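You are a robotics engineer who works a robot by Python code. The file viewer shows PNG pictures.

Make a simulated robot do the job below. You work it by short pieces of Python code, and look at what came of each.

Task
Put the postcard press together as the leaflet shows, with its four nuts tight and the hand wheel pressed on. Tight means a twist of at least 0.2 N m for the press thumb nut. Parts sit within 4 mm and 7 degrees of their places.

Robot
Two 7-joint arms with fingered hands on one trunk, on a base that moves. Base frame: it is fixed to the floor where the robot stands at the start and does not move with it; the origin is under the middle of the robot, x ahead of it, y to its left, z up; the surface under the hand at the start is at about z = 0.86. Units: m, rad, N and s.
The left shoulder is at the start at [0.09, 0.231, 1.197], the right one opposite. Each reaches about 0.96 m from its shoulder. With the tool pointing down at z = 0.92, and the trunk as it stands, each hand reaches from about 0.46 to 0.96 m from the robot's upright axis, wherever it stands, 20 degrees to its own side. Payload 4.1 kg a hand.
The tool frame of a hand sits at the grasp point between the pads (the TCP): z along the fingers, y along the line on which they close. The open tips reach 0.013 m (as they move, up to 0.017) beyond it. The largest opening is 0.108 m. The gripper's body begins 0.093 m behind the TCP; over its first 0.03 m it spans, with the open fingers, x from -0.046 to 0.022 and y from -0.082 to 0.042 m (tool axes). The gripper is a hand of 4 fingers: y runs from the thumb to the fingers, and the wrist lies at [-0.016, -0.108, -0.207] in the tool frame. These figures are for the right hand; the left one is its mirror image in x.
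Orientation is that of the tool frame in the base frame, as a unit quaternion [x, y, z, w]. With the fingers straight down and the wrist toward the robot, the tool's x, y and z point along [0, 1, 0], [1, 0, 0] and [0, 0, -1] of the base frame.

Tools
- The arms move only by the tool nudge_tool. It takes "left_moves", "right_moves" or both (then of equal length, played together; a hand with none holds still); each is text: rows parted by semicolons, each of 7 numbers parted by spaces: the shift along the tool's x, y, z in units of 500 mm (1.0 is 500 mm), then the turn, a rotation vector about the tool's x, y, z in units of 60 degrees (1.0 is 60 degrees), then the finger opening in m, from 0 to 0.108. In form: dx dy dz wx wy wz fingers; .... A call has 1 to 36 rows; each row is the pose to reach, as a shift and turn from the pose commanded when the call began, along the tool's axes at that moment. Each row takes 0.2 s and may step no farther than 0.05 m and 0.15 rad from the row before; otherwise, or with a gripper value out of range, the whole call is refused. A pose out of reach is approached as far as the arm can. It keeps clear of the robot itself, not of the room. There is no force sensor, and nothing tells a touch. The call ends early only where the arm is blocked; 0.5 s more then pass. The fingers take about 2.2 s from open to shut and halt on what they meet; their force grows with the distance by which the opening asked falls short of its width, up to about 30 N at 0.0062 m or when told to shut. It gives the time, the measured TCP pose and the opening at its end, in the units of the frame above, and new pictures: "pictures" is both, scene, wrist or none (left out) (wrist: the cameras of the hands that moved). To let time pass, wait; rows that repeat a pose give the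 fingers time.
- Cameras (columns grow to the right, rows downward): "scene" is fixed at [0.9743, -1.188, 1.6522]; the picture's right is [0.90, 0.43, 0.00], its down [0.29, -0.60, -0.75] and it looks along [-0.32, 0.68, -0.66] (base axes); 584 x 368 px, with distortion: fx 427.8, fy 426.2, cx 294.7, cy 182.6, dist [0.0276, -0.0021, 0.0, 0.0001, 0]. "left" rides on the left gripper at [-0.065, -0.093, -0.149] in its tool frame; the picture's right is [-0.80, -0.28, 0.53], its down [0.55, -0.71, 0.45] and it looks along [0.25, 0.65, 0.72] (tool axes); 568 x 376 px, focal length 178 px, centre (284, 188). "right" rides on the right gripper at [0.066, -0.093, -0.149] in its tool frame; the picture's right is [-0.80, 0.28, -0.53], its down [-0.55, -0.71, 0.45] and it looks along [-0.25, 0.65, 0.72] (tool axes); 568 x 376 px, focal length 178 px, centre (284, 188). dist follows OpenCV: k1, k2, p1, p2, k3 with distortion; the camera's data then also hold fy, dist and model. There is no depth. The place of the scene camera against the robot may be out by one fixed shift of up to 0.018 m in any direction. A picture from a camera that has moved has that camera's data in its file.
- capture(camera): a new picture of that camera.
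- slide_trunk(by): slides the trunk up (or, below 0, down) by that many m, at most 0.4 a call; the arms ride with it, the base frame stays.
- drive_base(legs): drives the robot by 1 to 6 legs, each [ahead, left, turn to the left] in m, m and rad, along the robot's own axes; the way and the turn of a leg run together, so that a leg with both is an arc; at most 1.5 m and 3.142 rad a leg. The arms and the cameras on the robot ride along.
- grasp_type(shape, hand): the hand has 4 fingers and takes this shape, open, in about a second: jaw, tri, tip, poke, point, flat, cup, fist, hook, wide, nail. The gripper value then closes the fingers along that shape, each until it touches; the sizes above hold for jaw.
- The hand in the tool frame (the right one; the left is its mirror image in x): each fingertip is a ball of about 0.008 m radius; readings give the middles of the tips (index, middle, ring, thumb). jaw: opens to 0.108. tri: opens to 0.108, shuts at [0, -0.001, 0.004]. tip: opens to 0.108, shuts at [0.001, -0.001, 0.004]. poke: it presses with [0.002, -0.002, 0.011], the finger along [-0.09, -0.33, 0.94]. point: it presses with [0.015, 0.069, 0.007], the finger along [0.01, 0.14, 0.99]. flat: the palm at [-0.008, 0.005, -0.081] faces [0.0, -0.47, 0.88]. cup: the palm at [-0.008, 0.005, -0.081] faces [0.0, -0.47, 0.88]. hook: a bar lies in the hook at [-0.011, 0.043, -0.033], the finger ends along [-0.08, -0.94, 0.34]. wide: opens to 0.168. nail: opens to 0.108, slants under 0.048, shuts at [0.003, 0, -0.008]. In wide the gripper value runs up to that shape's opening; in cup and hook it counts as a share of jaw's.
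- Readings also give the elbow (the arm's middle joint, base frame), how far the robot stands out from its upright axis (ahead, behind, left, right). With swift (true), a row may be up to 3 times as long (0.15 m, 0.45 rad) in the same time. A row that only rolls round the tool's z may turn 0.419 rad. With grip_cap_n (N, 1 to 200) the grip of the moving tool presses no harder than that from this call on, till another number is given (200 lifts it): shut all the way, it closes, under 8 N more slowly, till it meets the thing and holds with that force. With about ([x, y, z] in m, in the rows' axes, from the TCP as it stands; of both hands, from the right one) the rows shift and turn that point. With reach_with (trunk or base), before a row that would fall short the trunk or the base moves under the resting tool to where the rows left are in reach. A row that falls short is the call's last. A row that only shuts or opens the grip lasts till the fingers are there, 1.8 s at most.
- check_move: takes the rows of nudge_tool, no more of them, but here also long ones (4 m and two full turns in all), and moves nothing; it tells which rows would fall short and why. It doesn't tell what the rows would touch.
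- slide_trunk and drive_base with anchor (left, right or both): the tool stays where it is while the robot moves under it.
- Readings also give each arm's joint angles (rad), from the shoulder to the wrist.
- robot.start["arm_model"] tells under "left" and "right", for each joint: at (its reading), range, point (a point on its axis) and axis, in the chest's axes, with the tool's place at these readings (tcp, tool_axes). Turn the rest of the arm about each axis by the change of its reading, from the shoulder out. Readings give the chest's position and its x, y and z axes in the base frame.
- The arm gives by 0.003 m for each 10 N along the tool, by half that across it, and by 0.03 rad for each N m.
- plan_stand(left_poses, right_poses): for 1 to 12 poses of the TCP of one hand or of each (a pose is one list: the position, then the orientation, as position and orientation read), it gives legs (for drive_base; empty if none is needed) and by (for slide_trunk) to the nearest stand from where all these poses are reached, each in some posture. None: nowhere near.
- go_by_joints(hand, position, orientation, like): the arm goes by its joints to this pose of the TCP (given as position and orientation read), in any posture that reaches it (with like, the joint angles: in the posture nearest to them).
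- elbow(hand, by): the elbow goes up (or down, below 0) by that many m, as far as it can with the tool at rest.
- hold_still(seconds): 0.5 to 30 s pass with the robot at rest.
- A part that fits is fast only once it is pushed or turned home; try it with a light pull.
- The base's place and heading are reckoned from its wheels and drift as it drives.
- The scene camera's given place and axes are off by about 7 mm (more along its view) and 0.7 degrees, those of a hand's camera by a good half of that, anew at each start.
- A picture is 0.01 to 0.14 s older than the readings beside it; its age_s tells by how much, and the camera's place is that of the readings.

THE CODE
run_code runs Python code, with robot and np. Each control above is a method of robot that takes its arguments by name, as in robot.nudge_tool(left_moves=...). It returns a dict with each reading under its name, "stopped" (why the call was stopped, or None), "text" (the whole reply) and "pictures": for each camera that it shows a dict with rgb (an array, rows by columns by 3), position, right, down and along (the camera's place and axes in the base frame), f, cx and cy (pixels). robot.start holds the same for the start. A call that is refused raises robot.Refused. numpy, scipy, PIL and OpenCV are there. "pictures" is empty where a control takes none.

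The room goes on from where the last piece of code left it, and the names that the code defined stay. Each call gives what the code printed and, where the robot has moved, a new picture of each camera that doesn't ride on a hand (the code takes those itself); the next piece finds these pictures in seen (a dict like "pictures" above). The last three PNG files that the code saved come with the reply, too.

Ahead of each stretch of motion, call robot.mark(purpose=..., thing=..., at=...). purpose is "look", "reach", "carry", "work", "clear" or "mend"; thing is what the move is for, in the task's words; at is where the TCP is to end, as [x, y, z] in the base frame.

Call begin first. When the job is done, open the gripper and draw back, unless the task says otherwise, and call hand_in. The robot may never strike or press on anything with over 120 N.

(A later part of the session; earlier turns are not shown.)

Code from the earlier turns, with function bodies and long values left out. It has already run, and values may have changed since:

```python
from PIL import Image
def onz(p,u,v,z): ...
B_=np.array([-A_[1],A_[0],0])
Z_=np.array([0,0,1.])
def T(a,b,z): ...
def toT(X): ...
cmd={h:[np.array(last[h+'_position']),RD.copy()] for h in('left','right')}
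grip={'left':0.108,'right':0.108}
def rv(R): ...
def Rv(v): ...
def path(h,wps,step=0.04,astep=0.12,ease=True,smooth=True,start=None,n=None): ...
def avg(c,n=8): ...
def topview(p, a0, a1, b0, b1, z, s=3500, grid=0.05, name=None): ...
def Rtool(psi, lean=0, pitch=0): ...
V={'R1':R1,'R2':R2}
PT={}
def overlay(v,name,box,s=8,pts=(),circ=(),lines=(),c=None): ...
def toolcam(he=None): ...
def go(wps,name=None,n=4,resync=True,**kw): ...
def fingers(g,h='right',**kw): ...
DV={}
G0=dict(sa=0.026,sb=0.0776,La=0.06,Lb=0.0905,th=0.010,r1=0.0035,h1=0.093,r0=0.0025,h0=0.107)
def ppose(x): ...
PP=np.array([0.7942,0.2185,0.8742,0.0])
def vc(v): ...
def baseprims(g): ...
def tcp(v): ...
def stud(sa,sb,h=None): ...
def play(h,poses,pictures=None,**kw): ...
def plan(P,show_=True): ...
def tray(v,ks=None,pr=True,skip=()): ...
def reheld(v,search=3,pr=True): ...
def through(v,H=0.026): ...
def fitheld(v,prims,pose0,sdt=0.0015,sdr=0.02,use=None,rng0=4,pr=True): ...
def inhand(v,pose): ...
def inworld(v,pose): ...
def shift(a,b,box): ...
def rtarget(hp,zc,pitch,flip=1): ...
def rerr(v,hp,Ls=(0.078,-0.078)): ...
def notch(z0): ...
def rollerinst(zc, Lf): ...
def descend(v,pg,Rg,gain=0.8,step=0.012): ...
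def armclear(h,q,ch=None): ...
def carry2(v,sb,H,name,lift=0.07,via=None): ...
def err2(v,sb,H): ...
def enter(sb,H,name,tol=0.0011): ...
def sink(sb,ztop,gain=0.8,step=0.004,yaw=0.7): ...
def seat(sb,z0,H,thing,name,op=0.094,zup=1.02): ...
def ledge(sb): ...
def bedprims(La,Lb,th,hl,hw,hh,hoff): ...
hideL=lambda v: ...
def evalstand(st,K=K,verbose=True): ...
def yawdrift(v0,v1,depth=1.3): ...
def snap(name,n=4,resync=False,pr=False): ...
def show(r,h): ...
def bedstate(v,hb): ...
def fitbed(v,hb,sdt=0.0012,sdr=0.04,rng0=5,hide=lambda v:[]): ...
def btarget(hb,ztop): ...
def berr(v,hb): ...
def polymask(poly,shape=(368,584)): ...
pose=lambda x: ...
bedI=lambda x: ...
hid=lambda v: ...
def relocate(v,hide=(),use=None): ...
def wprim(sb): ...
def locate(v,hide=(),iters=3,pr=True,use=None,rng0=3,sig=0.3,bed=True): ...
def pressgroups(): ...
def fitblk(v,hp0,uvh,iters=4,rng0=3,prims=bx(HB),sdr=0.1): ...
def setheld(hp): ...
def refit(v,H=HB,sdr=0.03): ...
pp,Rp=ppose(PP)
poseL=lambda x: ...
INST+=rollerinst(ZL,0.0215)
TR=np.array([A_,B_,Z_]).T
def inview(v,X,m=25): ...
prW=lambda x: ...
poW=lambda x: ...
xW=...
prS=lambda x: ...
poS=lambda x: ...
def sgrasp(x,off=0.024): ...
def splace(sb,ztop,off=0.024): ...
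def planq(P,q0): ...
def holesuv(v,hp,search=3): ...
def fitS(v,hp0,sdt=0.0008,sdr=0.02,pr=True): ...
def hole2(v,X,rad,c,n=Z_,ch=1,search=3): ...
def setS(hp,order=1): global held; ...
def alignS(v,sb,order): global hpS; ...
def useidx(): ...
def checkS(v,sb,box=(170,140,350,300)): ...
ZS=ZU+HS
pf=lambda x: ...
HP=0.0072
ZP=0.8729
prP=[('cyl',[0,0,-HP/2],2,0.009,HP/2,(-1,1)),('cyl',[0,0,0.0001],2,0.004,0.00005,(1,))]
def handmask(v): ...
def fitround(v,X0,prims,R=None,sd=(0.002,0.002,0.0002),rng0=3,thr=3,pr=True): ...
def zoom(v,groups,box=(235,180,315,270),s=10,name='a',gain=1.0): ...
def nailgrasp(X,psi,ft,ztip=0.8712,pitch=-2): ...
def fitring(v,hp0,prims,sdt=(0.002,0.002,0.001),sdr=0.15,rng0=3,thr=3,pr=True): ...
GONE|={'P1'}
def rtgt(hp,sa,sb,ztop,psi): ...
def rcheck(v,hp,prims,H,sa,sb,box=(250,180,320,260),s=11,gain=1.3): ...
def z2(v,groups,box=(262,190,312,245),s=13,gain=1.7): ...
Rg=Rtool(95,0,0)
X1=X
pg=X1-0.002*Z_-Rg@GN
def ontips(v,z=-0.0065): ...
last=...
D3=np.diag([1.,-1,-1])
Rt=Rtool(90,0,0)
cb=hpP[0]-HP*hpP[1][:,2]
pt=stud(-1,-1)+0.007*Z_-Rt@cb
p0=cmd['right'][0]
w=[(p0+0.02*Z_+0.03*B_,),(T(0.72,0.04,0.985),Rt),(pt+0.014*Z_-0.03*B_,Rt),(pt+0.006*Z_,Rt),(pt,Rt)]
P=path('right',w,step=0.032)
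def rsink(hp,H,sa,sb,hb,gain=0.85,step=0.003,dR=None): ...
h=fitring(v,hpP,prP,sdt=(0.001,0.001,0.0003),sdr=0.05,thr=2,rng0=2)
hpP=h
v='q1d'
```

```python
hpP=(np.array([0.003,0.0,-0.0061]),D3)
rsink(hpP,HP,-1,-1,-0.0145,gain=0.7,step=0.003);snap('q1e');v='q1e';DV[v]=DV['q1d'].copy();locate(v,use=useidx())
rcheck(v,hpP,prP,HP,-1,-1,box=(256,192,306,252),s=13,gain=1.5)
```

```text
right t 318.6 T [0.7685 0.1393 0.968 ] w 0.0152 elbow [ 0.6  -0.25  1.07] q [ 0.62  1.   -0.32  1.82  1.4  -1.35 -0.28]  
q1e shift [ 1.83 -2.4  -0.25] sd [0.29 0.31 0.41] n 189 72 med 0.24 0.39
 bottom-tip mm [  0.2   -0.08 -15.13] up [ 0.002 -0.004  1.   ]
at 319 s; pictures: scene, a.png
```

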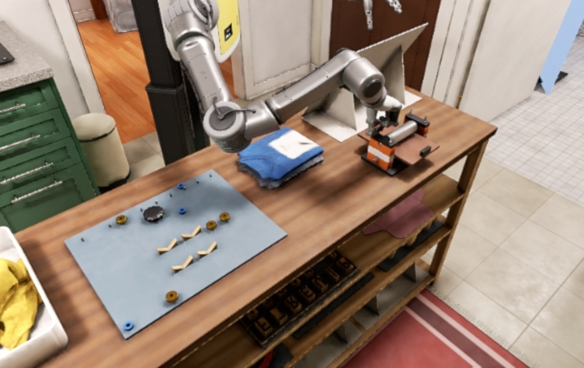

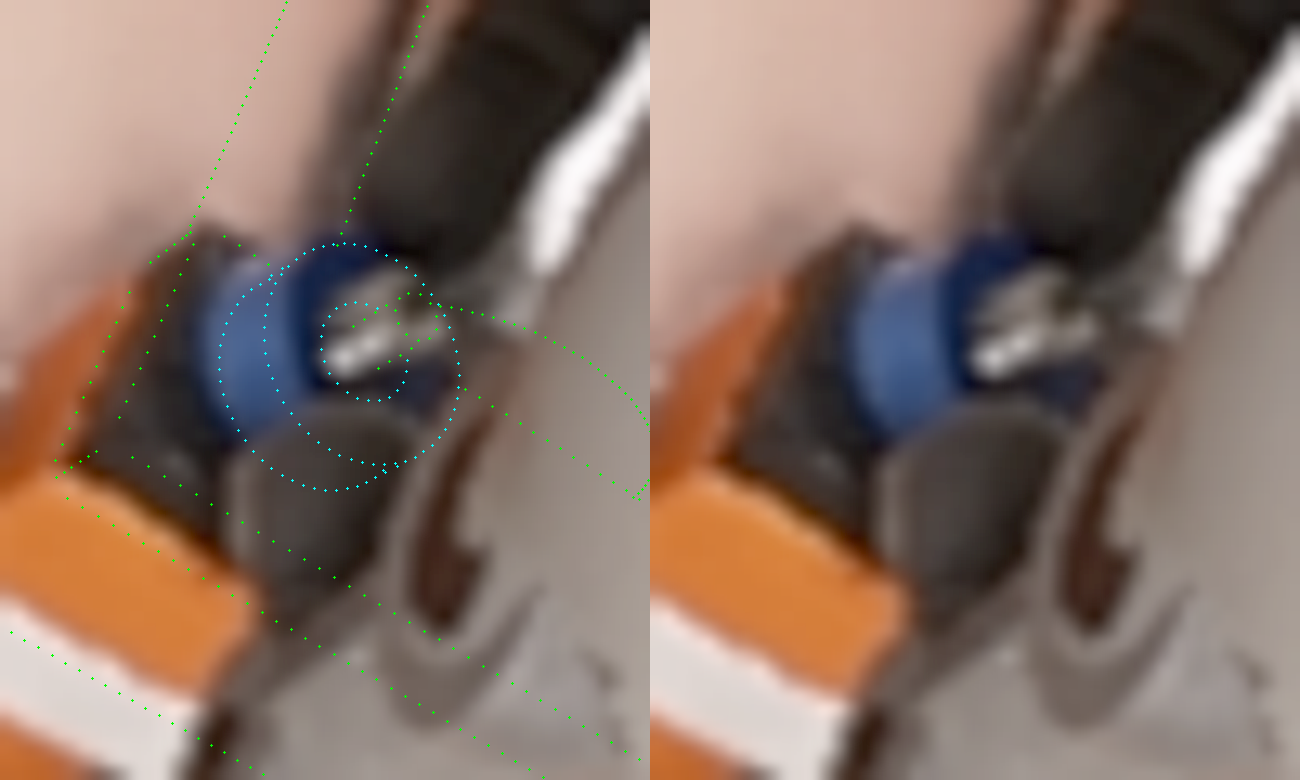

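```python
rsink(hpP,HP,-1,-1,-0.020,gain=0.5,step=0.002);snap('q1f')
pl=np.r_[cmd['right'][0][:2],1.0];robot.mark(purpose='clear',thing='blue spacer',at=pl.tolist())
fingers(0.028);snap('q1g');v='q1g';DV[v]=DV['q1e'].copy();locate(v,use=useidx())
def seated(v,sa,sb,prims,ztop,box=(256,192,306,252),pre=None):
    X0=np.r_[stud(sa,sb)[:2],PP[2]+ztop];hp=fitring(v,inhand(v,(X0,Rp)),prims,sdt=(0.0007,0.0007,0.003),sdr=0.1,thr=2,rng0=3,pr=False);c,Rr=inworld(v,hp)
    print(' top - place mm',(Rp.T@(c-X0)*1000).round(2),'up',(Rp.T@Rr[:,2]).round(3))
    ims=[zoom(v,[(baseprims(G0)+INST,ppose(PP),(0,255,0)),(prims,(X0,Rp),(0,255,255))],gain=1.5,name=None,s=10,box=box),zoom(v,[],gain=1.5,name=None,s=10,box=box)]
    if pre: ims.append(zoom(pre,[],gain=1.5,name=None,s=10,box=box))
    Image.fromarray(np.hstack(ims)).save('a.png')
seated(v,-1,-1,prP,ZS+HP,pre='q1f')
```

```text
right t 319.5 T [0.7689 0.1402 0.9657] w 0.0152 elbow [ 0.6  -0.25  1.06] q [ 0.62  1.   -0.32  1.81  1.4  -1.34 -0.28]  
right t 320.9 T [0.7689 0.1403 0.9654] w 0.0266 elbow [ 0.6  -0.25  1.06] q [ 0.62  1.   -0.32  1.81  1.4  -1.34 -0.28]  
[[0.0011, 0.0219, -0.0075], [-0.0087, -0.0033, -0.0514], [-0.0266, -0.0087, -0.06], [0.0002, -0.0218, -0.009]]
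q1g shift [-0.24 -2.31 -0.02] sd [0.31 0.34 0.42] n 195 63 med 0.3 0.2
 top - place mm [-0.36  0.26  1.57] up [-0.012 -0.002  1.   ]
at 321 s; pictures: scene, a.png
```

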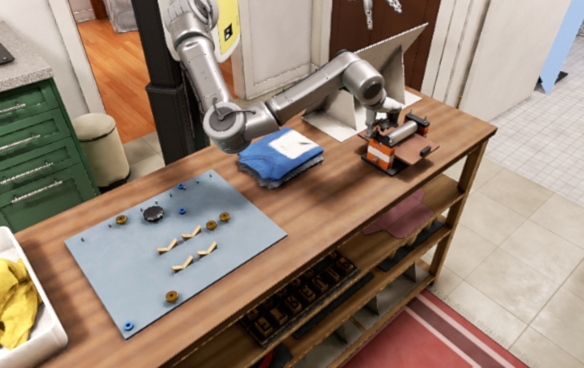

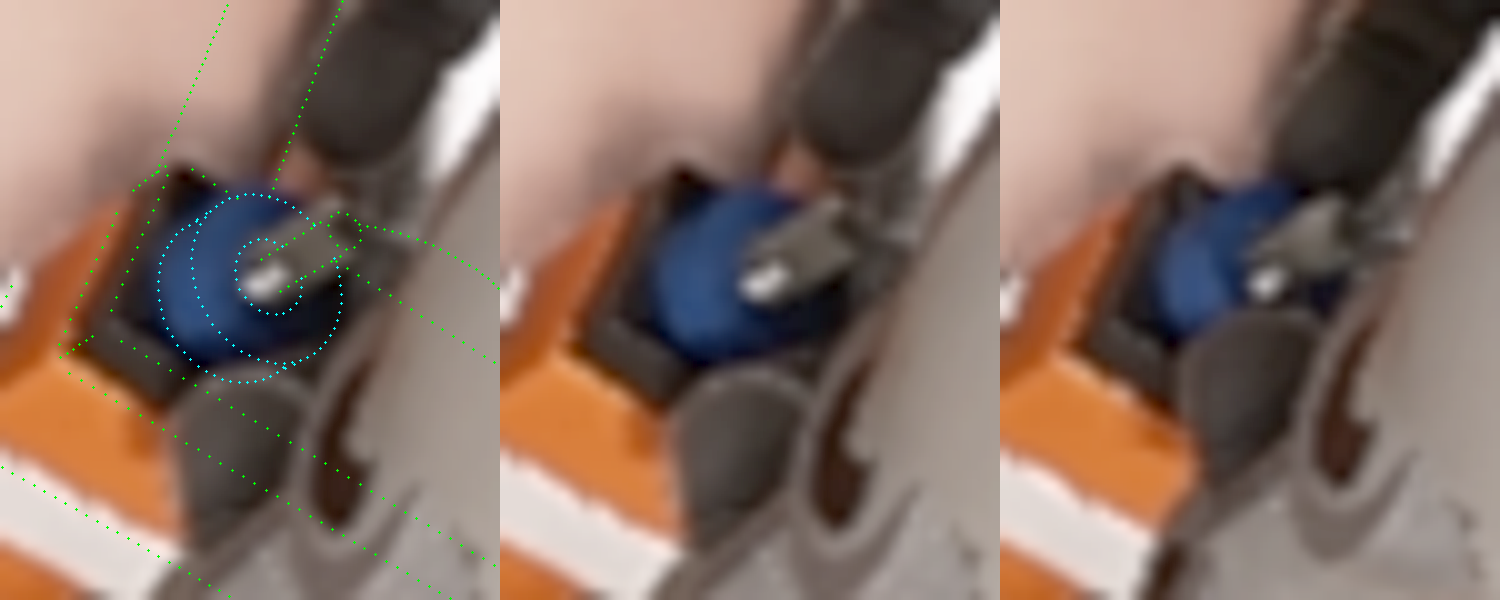

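```python
ZSP=0.0962
def addround(sa,sb,ztop,r,h): INST.append(('cyl',[sa*G0['sa'],sb*G0['sb'],ztop-h/2],2,r,h/2,(1,)))
print(G0);addround(-1,-1,ZSP,0.009,0.008)
GN=np.array([0.0027,0.0003,-0.0068])
def sp_hover(k,psi,via,name,op=0.027):
    global Rg,pg,X1
    Rg=Rtool(psi,0,0);X1=np.r_[PT[k][:2],ZP];pg=X1-Rg@GN
    robot.mark(purpose='reach',thing='blue spacer',at=pg.tolist())
    P=path('right',[(pl,)]+via+[(pg+0.04*Z_,Rg,op),(pg+0.016*Z_,Rg,op)]);Q=plan(P)
    play('right',P);snap(name);DV[name]=T(0.0015,-0.0015,-0.0005);tray(name,skip=(k,));p,R=tcp(name)
    X1=fitround(name,X1,prP,rng0=4,thr=2);print('in tool',R.T@(X1-p)*1000,last['right_fingertips']);z2(name,[(prP,(X1,TR),(0,255,255))],box=(240,190,310,255),s=10,gain=1.4)
sp_hover('P3',85,[(T(0.75,0.06,1.0),Rtool(88,0,0)),(T(0.64,-0.25,0.955),Rtool(85,0,0))],'p3h')
```

```text
{'sa': np.float64(0.026032824896916194), 'sb': np.float64(0.07808474038907283), 'La': np.float64(0.058808208297228194), 'Lb': np.float64(0.09103271699888396), 'th': np.float64(0.010226308522795104), 'r1': np.float64(0.003563443918101952), 'h1': np.float64(0.09297914025247016), 'r0': np.float64(0.0018960541026534694), 'h0': np.float64(0.10921179370255857)}
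rows 18 err 0.0 end q [-0.78  0.88  0.93  1.89  1.81 -1.56 -1.19] min margin [0.36 1.27 1.59 0.35 1.02 0.43 1.81] j6 -1.57 -1.27 j2max 1.29 elbow end [ 0.26 -0.5   1.06] min elbow z 1.065 leaf 0.113
right t 325.0 T [ 0.5918 -0.3994  0.8845] w 0.0266 elbow [ 0.26 -0.5   1.05] q [-0.76  0.84  0.97  1.92  1.78 -1.62 -1.17]  
p3h shift T mm [ 2.7234 -1.7582 -0.6652] res {'P2': [0.1, 0.1]}
 moved mm [-0.11  0.03 -0.01] 97 0.14
in tool [2.4632 1.2262 9.8218] [[0.0011, 0.0219, -0.0075], [-0.009, -0.0052, -0.051], [-0.0266, -0.0087, -0.06], [0.0002, -0.0218, -0.009]]
at 325 s; pictures: scene, a.png
```

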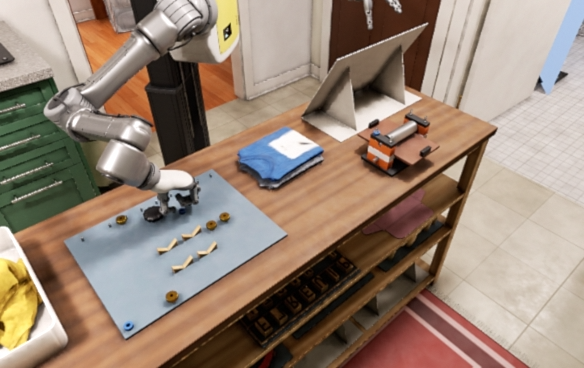

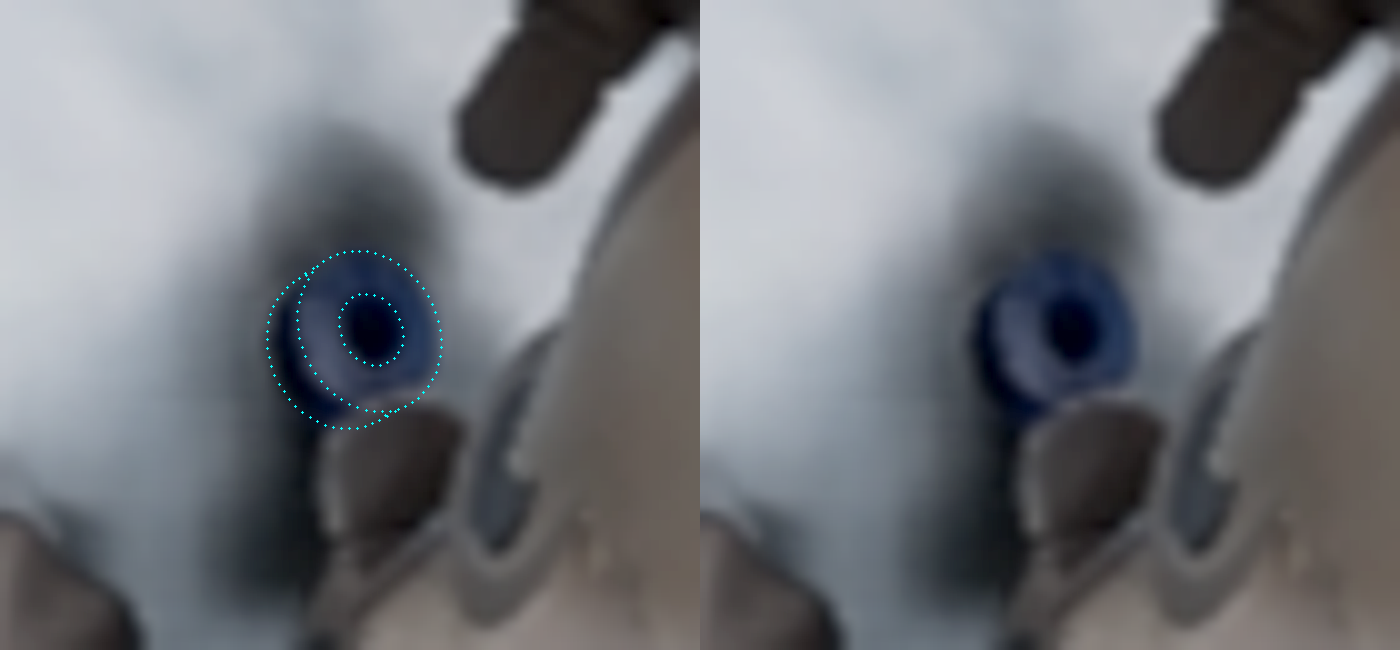

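```python
p,R=tcp('p3h');v='p3h'
Image.fromarray(overlay(v,None,(190,190,340,310),7,c=vc(v),circ=[(T(xW[0],xW[1],0.881),0.026,Z_),(T(xW[0],xW[1],0.897),0.026,Z_)])).save('a.png')
```

```text
at 325 s; pictures: a.png
```

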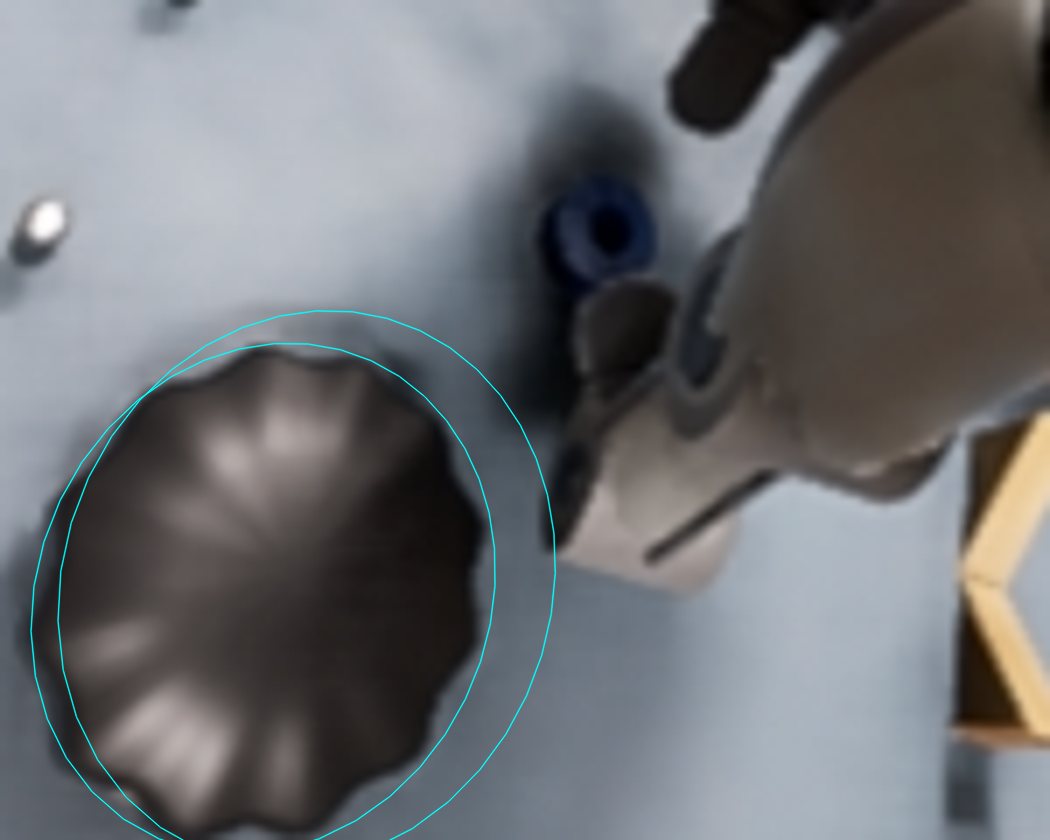

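```python
Rg=Rtool(98,0,0);pg=X1-Rg@GN;pg[2]=0.8652
p,R=tcp('p3h');cmd['right'][0]=0.1*cmd['right'][0]+0.9*p
go([(pg+0.008*Z_,Rg),(pg,Rg)],step=0.006,astep=0.1);snap('p3a');DV['p3a']=DV['p3h'].copy();tray('p3a',skip=('P3',));print(toT(tcp('p3a')[0]),last['right_fingertips'])
h=ontips('p3a');print('with mat z',tcp('p3a')[1].T@(fitround('p3a',X1,prP,thr=2)-tcp('p3a')[0])*1000)
```

```text
right t 326.5 T [ 0.5938 -0.3983  0.8702] w 0.0273 elbow [ 0.28 -0.5   1.06] q [-0.72  0.89  0.9   1.85  1.81 -1.7  -1.36]  
code26:19: RuntimeWarning: overflow encountered in exp
  r=rr(x[:2])[m];t=1/(1+np.exp(-(r-x[2])*sc/0.45))
p3a shift T mm [ 2.3314 -3.0216  0.5613] res {'N2': [0.1, 0.1]}
[ 0.5953 -0.3976  0.8675] [[0.0009, 0.0219, -0.0079], [-0.009, -0.0052, -0.051], [-0.0266, -0.0087, -0.06], [0.0002, -0.0218, -0.009]]
 spacer in tool mm [ 3.41 -0.79 -6.5 ]
 moved mm [-1.42 -0.33  0.  ] 102 0.15
with mat z [ 2.9921 -0.1083 -5.3735]
at 327 s; pictures: scene, a.png
```

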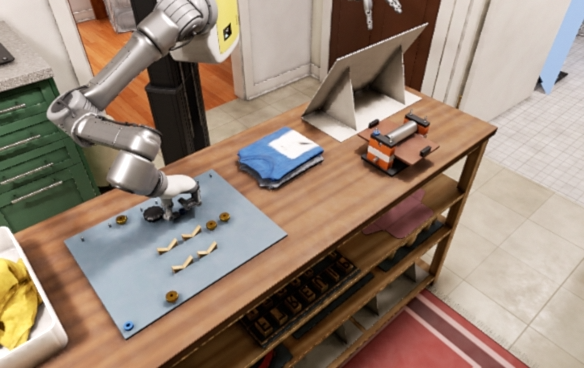

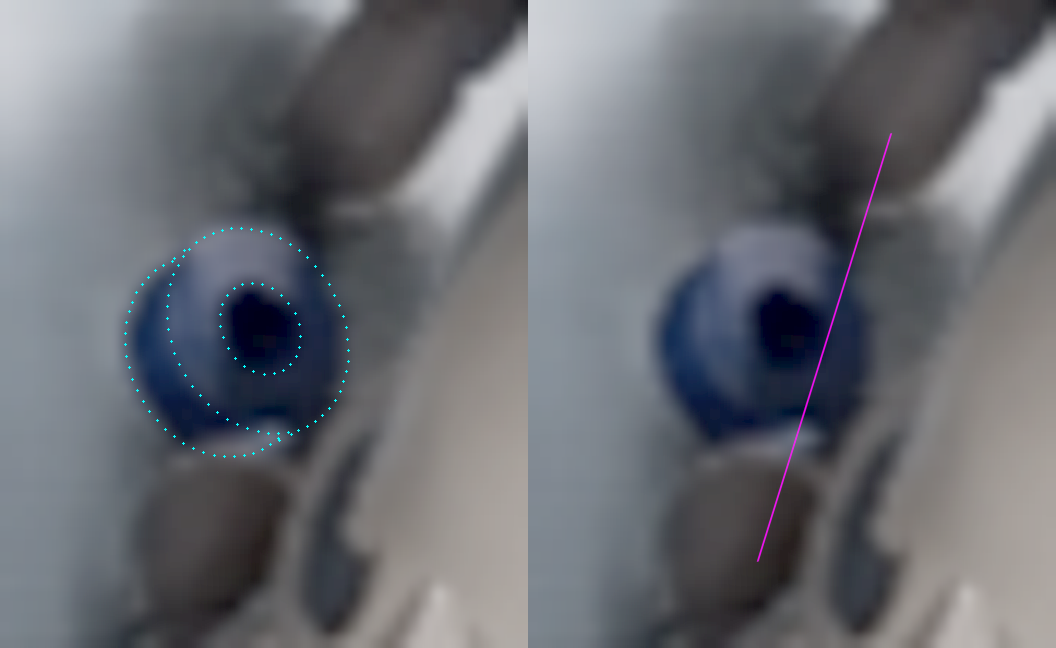

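```python
p0,R0_=cmd['right'];p1=p0-0.0007*Z_
play('right',[(p1,R0_,0.0)],grip_cap_n=2.5);print(last['right_fingertips']);snap('p3b');ims=['p3b']
ft=np.array(last['right_fingertips'])
if ft[0,1]-ft[3,1]<0.033:
    robot.mark(purpose='carry',thing='blue spacer',at=np.r_[stud(1,1)[:2],PP[2]+ZS].tolist())
    play('right',[(p1+z*Z_,R0_,0.0) for z in (0.006,0.012,0.017)],grip_cap_n=1.5);print(last['right_fingertips']);snap('p3c')
    last=robot.hold_still(seconds=2.5);print(last['right_fingertips'],last['right_width']);snap('p3d');ims+=['p3c','p3d']
Image.fromarray(np.hstack([zoom(v,[],gain=1.8,name=None,s=12,box=(264,196,304,242)) for v in ims])).save('a.png')
```

```text
right t 327.8 T [ 0.5939 -0.3981  0.8697] w 0.0146 elbow [ 0.28 -0.5   1.05] q [-0.72  0.89  0.89  1.85  1.81 -1.7  -1.36]  
[[0.0021, 0.0146, -0.0085], [-0.0087, -0.0041, -0.0548], [-0.0265, -0.0067, -0.0631], [0.0016, -0.0136, -0.0089]]
right t 328.7 T [ 0.5924 -0.3978  0.8845] w 0.0129 elbow [ 0.28 -0.5   1.06] q [-0.73  0.91  0.93  1.86  1.84 -1.71 -1.34]  
[[0.0025, 0.0158, -0.008], [-0.0087, -0.0041, -0.0548], [-0.0265, -0.0067, -0.0631], [0.0016, -0.0136, -0.0089]]
[[0.0025, 0.0158, -0.008], [-0.0093, -0.0039, -0.0542], [-0.0265, -0.0067, -0.0631], [0.0016, -0.0136, -0.0089]] 0.0139
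at 331 s; pictures: scene, a.png
```

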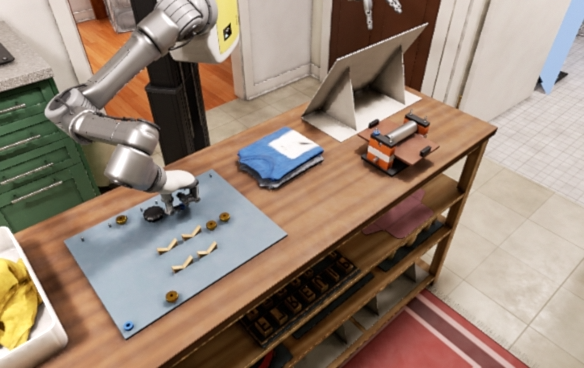

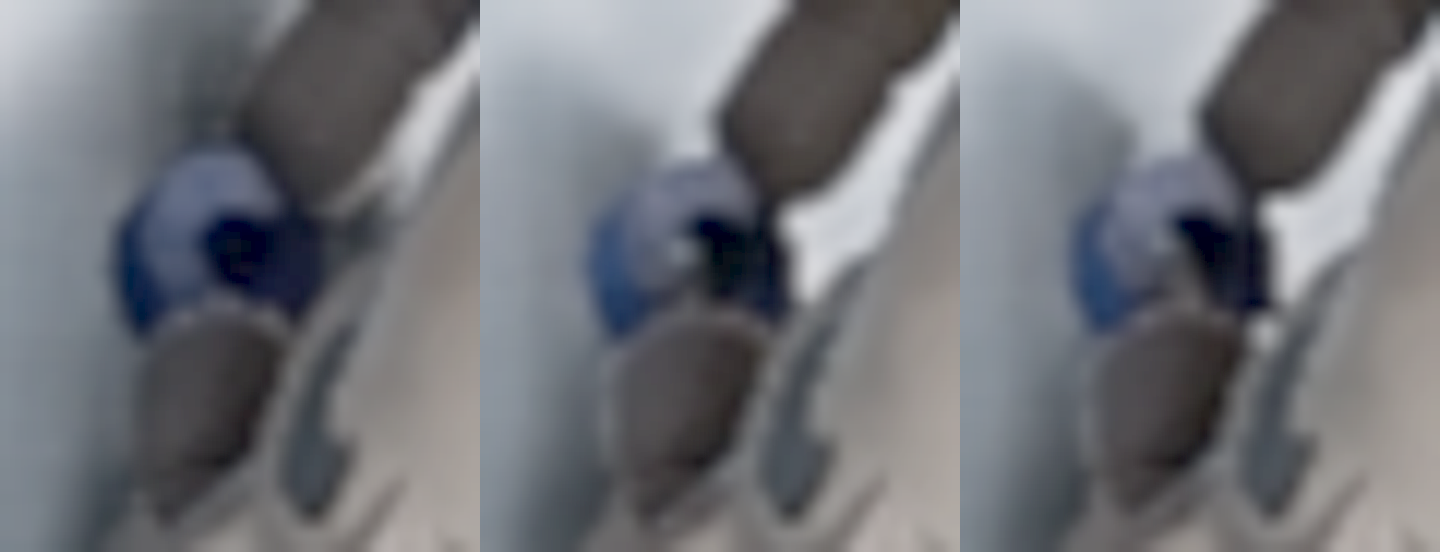

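```python
GONE|={'P3'}
def sp_carry(v,sa,sb,name,via,psi=88):
    global hpP
    ft=np.array(last['right_fingertips']);mid=(ft[0]+ft[3])/2
    hpP=fitring(v,(np.array([0.003,mid[1]+0.0005,-0.0061]),D3),prP,sdt=(0.002,0.001,0.0004),sdr=0.08,thr=2,rng0=2)
    Rt=Rtool(psi,0,0);cb=hpP[0]-HP*hpP[1][:,2];pt=stud(sa,sb)+0.0075*Z_-Rt@cb
    cmd['right'][0]=0.5*(cmd['right'][0]+tcp(v)[0]);p0=cmd['right'][0]
    w=[(p0+0.025*Z_,)]+[(q,Rt) for q in via]+[(pt+0.016*Z_-0.03*B_,Rt),(pt+0.006*Z_,Rt),(pt,Rt)]
    P=path('right',w,step=0.036);Q=plan(P);play('right',P);snap(name);print(last['right_fingertips'])
    DV[name]=T(0.001,-0.0022,-0.0007);locate(name,use=useidx())
    hpP=fitring(name,hpP,prP,sdt=(0.001,0.001,0.0003),sdr=0.08,thr=2,rng0=2)
    return rcheck(name,hpP,prP,HP,sa,sb,box=(256,192,306,252),s=13,gain=1.5)
sp_carry('p3d',1,1,'q3a',[T(0.70,-0.12,0.985),T(0.795,0.11,1.012)])
```

```text
in hand mm [ 3.95  1.96 -6.05] up [-0.055  0.017 -0.998] sd [ 0.3  0.4  0.4 59.2 48.7] 69 0.25
rows 24 err 0.0 end q [ 1.03  0.72 -0.54  1.28  1.3  -1.31 -0.35] min margin [0.43 1.12 1.63 0.41 0.99 0.28 1.68] j6 -1.73 -1.3 j2max 1.29 elbow end [ 0.63 -0.07  1.11] min elbow z 1.067 leaf 0.106
right t 336.5 T [0.8225 0.2932 0.9927] w 0.0138 elbow [ 0.63 -0.08  1.11] q [ 1.02  0.73 -0.53  1.33  1.29 -1.33 -0.32]  
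[[0.0025, 0.0158, -0.008], [-0.0093, -0.0039, -0.0542], [-0.0265, -0.0067, -0.0631], [0.0016, -0.0136, -0.0089]]
q3a shift [ 1.27 -2.07 -0.68] sd [0.21 0.22 0.33] n 237 107 med 0.25 0.71
 in hand mm [ 3.59  1.66 -6.  ] up [-0.026  0.042 -0.999] sd [ 0.2  0.3  0.3 50.3 43.6] 66 0.29
 bottom-tip mm [ 0.88 -1.03  7.73] up [0.026 0.045 0.999]
at 336 s; pictures: scene, a.png
```

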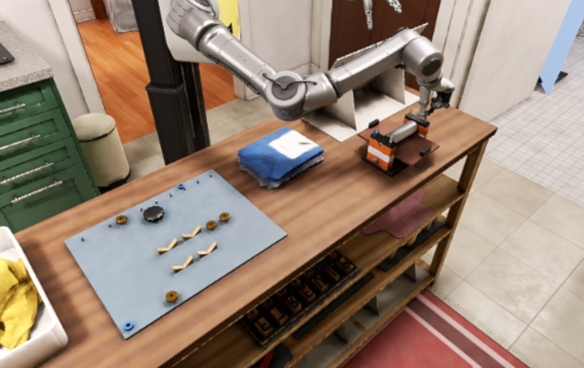

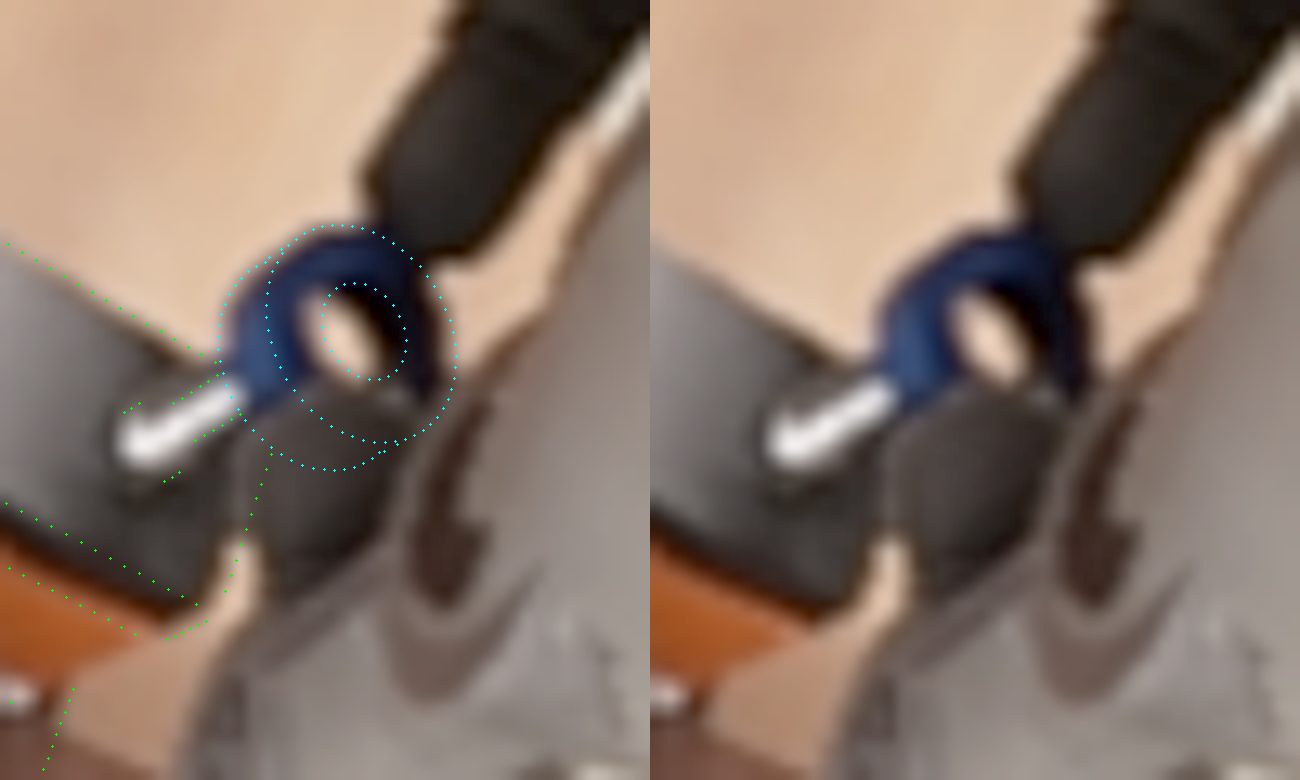

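```python
def sp_enter(sa,sb,name,prev,tol=0.0011):
    rsink(hpP,HP,sa,sb,0.0015,gain=0.85,step=0.0022);v=name+'b';snap(v);DV[v]=DV[prev].copy();locate(v,use=useidx())
    e=rcheck(v,hpP,prP,HP,sa,sb,box=(256,192,306,252),s=13,gain=1.5)
    if np.linalg.norm(e[:2])>tol: print('not yet');return False
    rsink(hpP,HP,sa,sb,-0.010,gain=0.6,step=0.003);v=name+'c';snap(v);DV[v]=DV[name+'b'].copy();locate(v,use=useidx());print(last['right_fingertips'])
    rcheck(v,hpP,prP,HP,sa,sb,box=(256,192,306,252),s=13,gain=1.5);return True
sp_enter(1,1,'q3','q3a')
```

```text
right t 337.3 T [0.8215 0.2949 0.9857] w 0.0138 elbow [ 0.63 -0.08  1.1 ] q [ 1.01  0.73 -0.53  1.33  1.28 -1.32 -0.32]  
q3b shift [ 1.12 -1.3  -2.05] sd [0.2  0.21 0.32] n 223 78 med 0.21 0.33
 bottom-tip mm [ 0.49  1.14 -0.46] up [0.027 0.046 0.999]
not yet
at 337 s; pictures: scene, a.png
```

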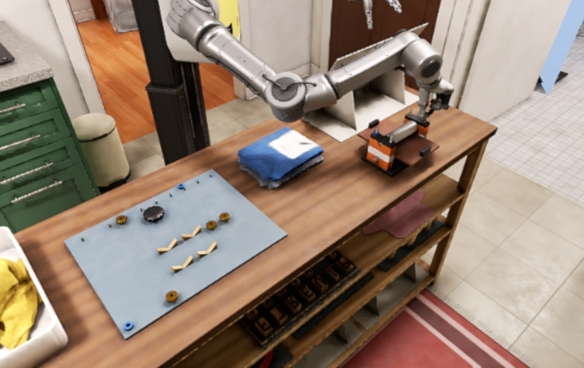

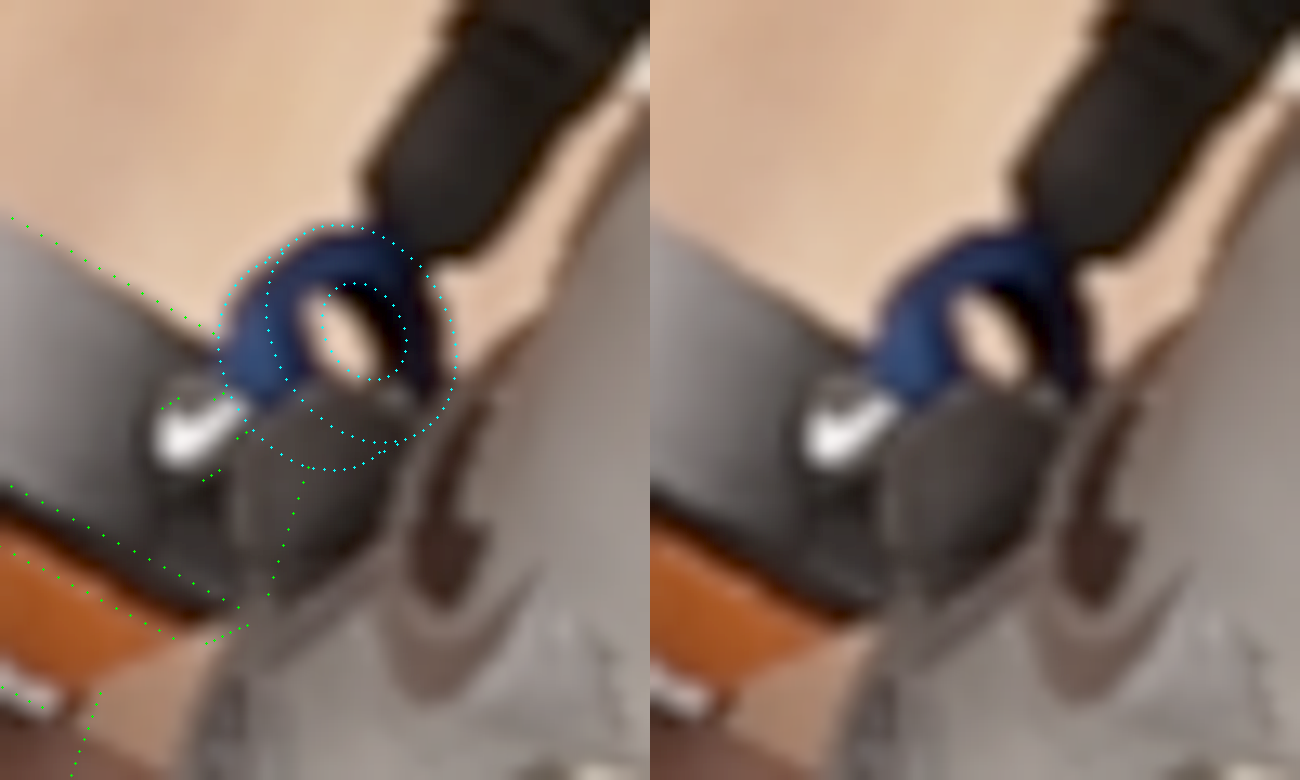

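```python
rsink(hpP,HP,1,1,-0.010,gain=0.75,step=0.0025);v='q3c';snap(v);DV[v]=DV['q3b'].copy();locate(v,use=useidx());print(last['right_fingertips'])
rcheck(v,hpP,prP,HP,1,1,box=(256,192,306,252),s=13,gain=1.5)
```

```text
right t 338.3 T [0.8228 0.2928 0.976 ] w 0.0138 elbow [ 0.63 -0.08  1.1 ] q [ 1.    0.73 -0.54  1.32  1.28 -1.31 -0.33]  
q3c shift [ 1.16 -0.44 -2.51] sd [0.19 0.2  0.29] n 220 71 med 0.21 0.24
[[0.0025, 0.0158, -0.008], [-0.0093, -0.0039, -0.0542], [-0.0265, -0.0067, -0.0631], [0.0016, -0.0136, -0.0089]]
 bottom-tip mm [  0.9   -0.22 -10.3 ] up [0.025 0.045 0.999]
at 338 s; pictures: scene, a.png
```

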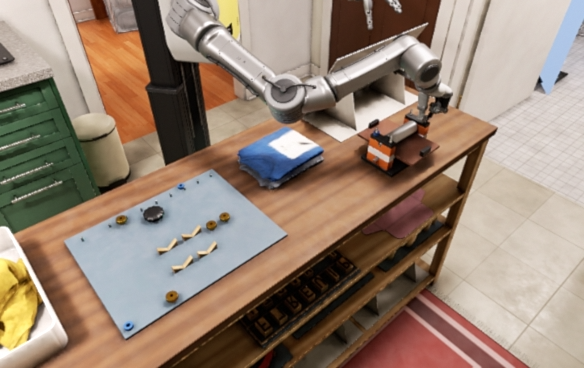

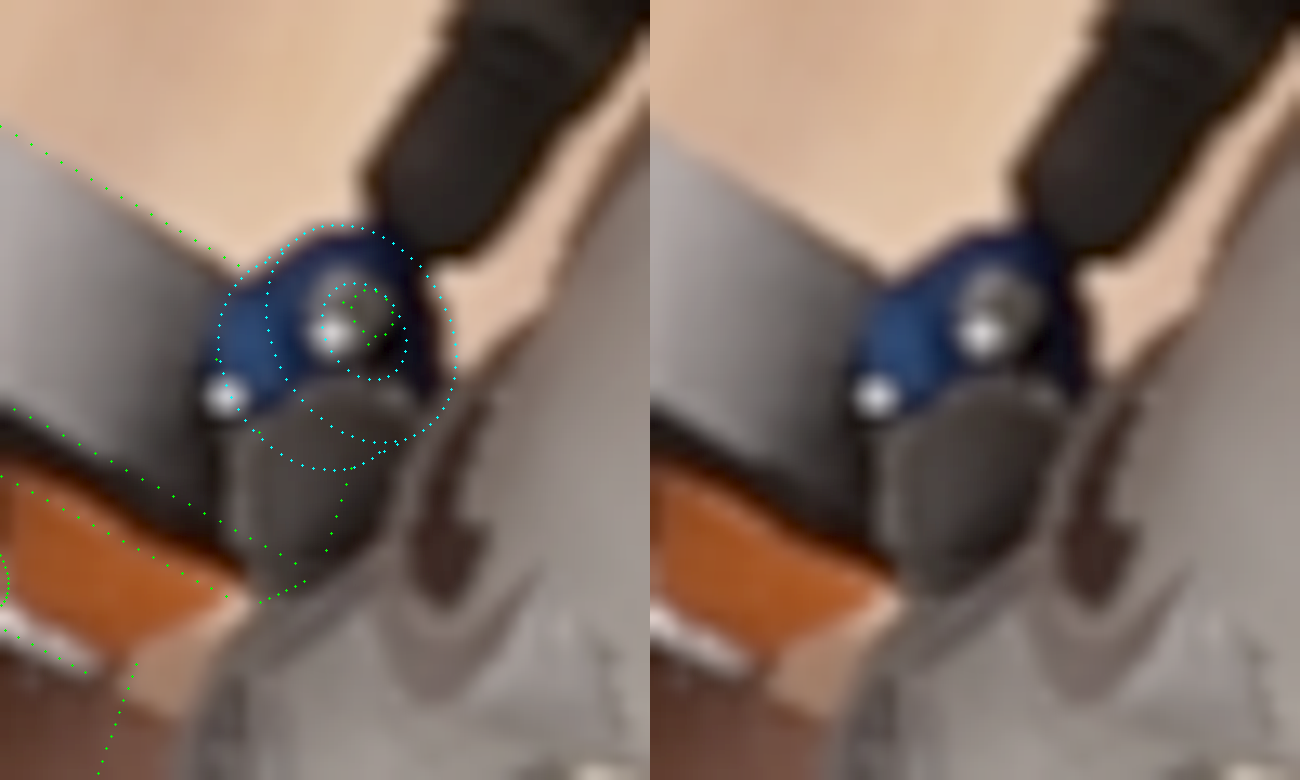

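```python
def sp_seat(sa,sb,name,prev,hb=-0.0195):
    global pl
    rsink(hpP,HP,sa,sb,hb,gain=0.8,step=0.003)
    pl=np.r_[cmd['right'][0][:2],1.003];robot.mark(purpose='clear',thing='blue spacer',at=pl.tolist())
    fingers(0.027);snap(name);DV[name]=DV[prev].copy();locate(name,use=useidx());seated(name,sa,sb,prP,ZSP);addround(sa,sb,ZSP,0.009,0.008)
sp_seat(1,1,'q3d','q3c')
print(toT(PT['mNL']),toT(PT['mFL']))
V['S15']=avg('scene',8)
a=topview(vc('S15')|{'rgb':V['S15']['rgb']},0.76,0.86,-0.69,-0.58,0.8655,s=6000,grid=0.02)
b=topview(vc('g8b')|{'rgb':V['g8b']['rgb']},0.76,0.86,-0.69,-0.58,0.8655,s=6000,grid=0.02)
Image.fromarray(np.hstack([a,b])).save('b.png')
topview(vc('g11b')|{'rgb':V['g11b']['rgb']},0.47,0.56,-0.41,-0.30,0.8655,s=7000,grid=0.02,name='c');0
```

```text
right t 339.6 T [0.819  0.2942 0.9657] w 0.0139 elbow [ 0.63 -0.08  1.09] q [ 0.98  0.72 -0.54  1.32  1.27 -1.3  -0.33]  
right t 340.9 T [0.8192 0.2943 0.9658] w 0.0262 elbow [ 0.63 -0.08  1.09] q [ 0.98  0.72 -0.54  1.32  1.27 -1.3  -0.33]  
[[0.0006, 0.0212, -0.0074], [-0.0091, -0.0034, -0.0507], [-0.0276, -0.0077, -0.0606], [0.0001, -0.0217, -0.0073]]
q3d shift [ 0.73 -2.37 -2.35] sd [0.19 0.2  0.27] n 197 79 med 0.21 0.37
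 top - place mm [-0.43  0.59 -0.44] up [0.049 0.032 0.998]
[ 0.4906 -0.2436  0.8643] [ 0.8284 -0.2385  0.8643]
at 341 s; pictures: scene, a.png, b.png, c.png
```

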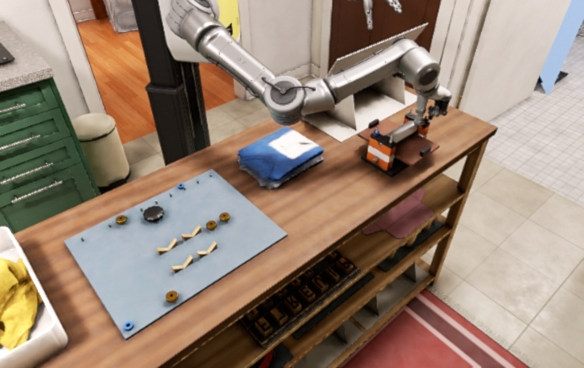

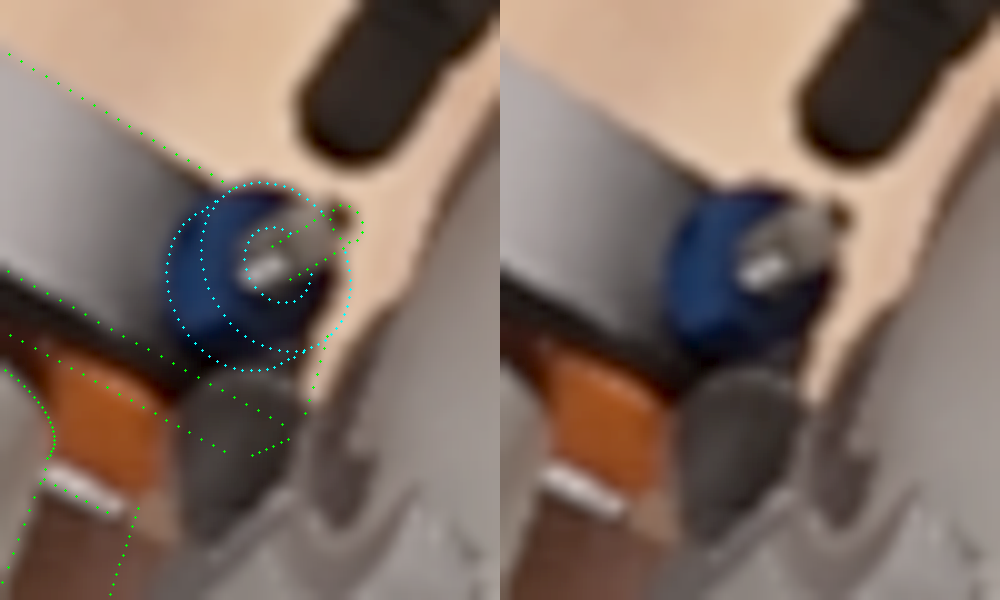

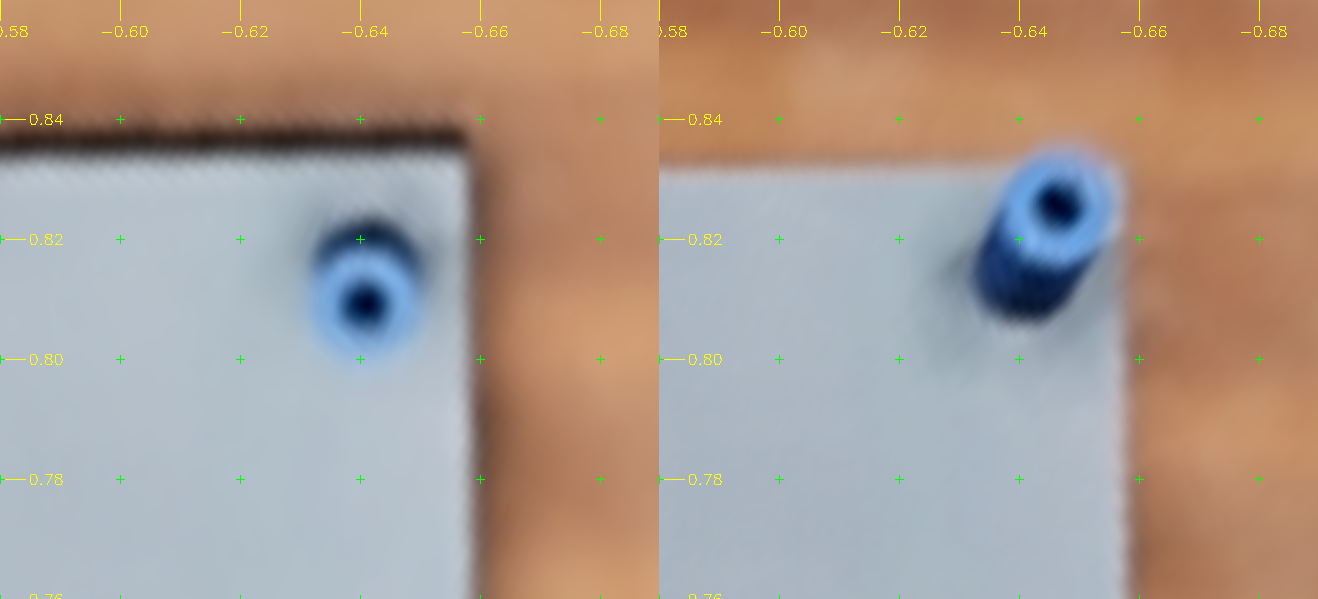

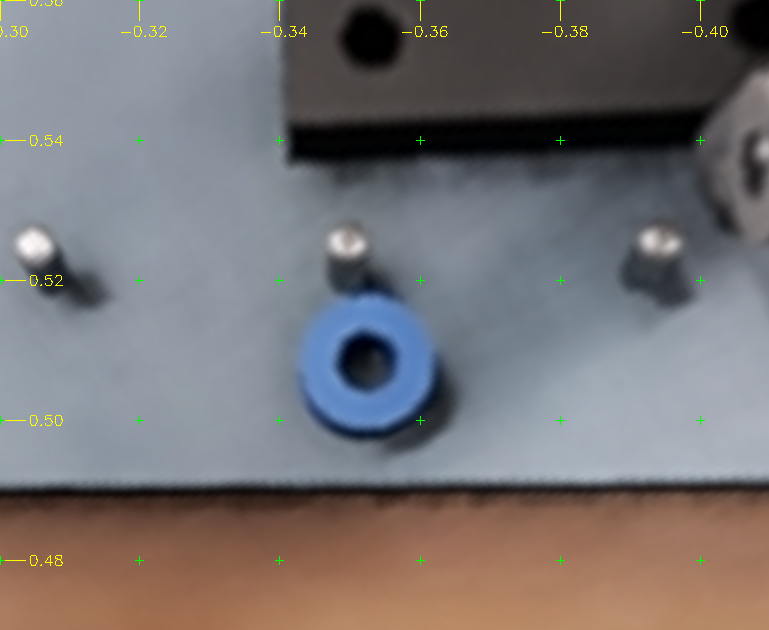

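```python
tc=toolcam()
for nm,u in (('knuckle L',(268.3,264.3)),('knuckle LB',(269,268.5)),('knuckle R',(294.5,268)),('knuckle RB',(288,275)),('thumb tip L',(272.3,238)),('index tip L',(285.4,203)),('index mid L',(291,193)),('index DIP L',(295,188))):
    print(nm,[(z,(onz(tc,*u,z)*1000).round(1)[:2].tolist()) for z in (-0.002,-0.008,-0.014,-0.02)])
Image.fromarray(overlay('S13',None,(262,135,308,180),18,c=vc('S13'),lines=[[tcp('p1n')[0]+tcp('p1n')[1]@np.array([0.002,y,z]) for y in(-0.06,0.06)] for z in (0.001,-0.008)],pts=[tcp('p1n')[0]+tcp('p1n')[1]@np.array([0.002,y,-0.008]) for y in np.arange(-0.06,0.061,0.015)])).save('a.png')
Image.fromarray(overlay('q3d',None,(250,150,350,290),7,c=vc('q3d'))).save('b.png')
```

```text
knuckle L [(-0.002, [0.2, -45.6]), (-0.008, [2.8, -47.5]), (-0.014, [5.3, -49.4]), (-0.02, [7.9, -51.3])]
knuckle LB [(-0.002, [-1.7, -48.4]), (-0.008, [0.9, -50.2]), (-0.014, [3.5, -52.0]), (-0.02, [6.2, -53.8])]
knuckle R [(-0.002, [-26.4, -37.2]), (-0.008, [-22.8, -39.4]), (-0.014, [-19.1, -41.7]), (-0.02, [-15.5, -43.9])]
knuckle RB [(-0.002, [-21.6, -45.7]), (-0.008, [-18.2, -47.6]), (-0.014, [-14.8, -49.5]), (-0.02, [-11.3, -51.4])]
thumb tip L [(-0.002, [5.4, -22.5]), (-0.008, [7.7, -25.3]), (-0.014, [10.1, -28.1]), (-0.02, [12.4, -31.0])]
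index tip L [(-0.002, [5.4, 21.1]), (-0.008, [7.8, 16.6]), (-0.014, [10.1, 12.0]), (-0.02, [12.5, 7.4])]
index mid L [(-0.002, [3.3, 38.0]), (-0.008, [5.7, 32.7]), (-0.014, [8.1, 27.5]), (-0.02, [10.6, 22.2])]
index DIP L [(-0.002, [0.6, 48.3]), (-0.008, [3.1, 42.6]), (-0.014, [5.7, 37.0]), (-0.02, [8.2, 31.3])]
at 341 s; pictures: a.png, b.png
```

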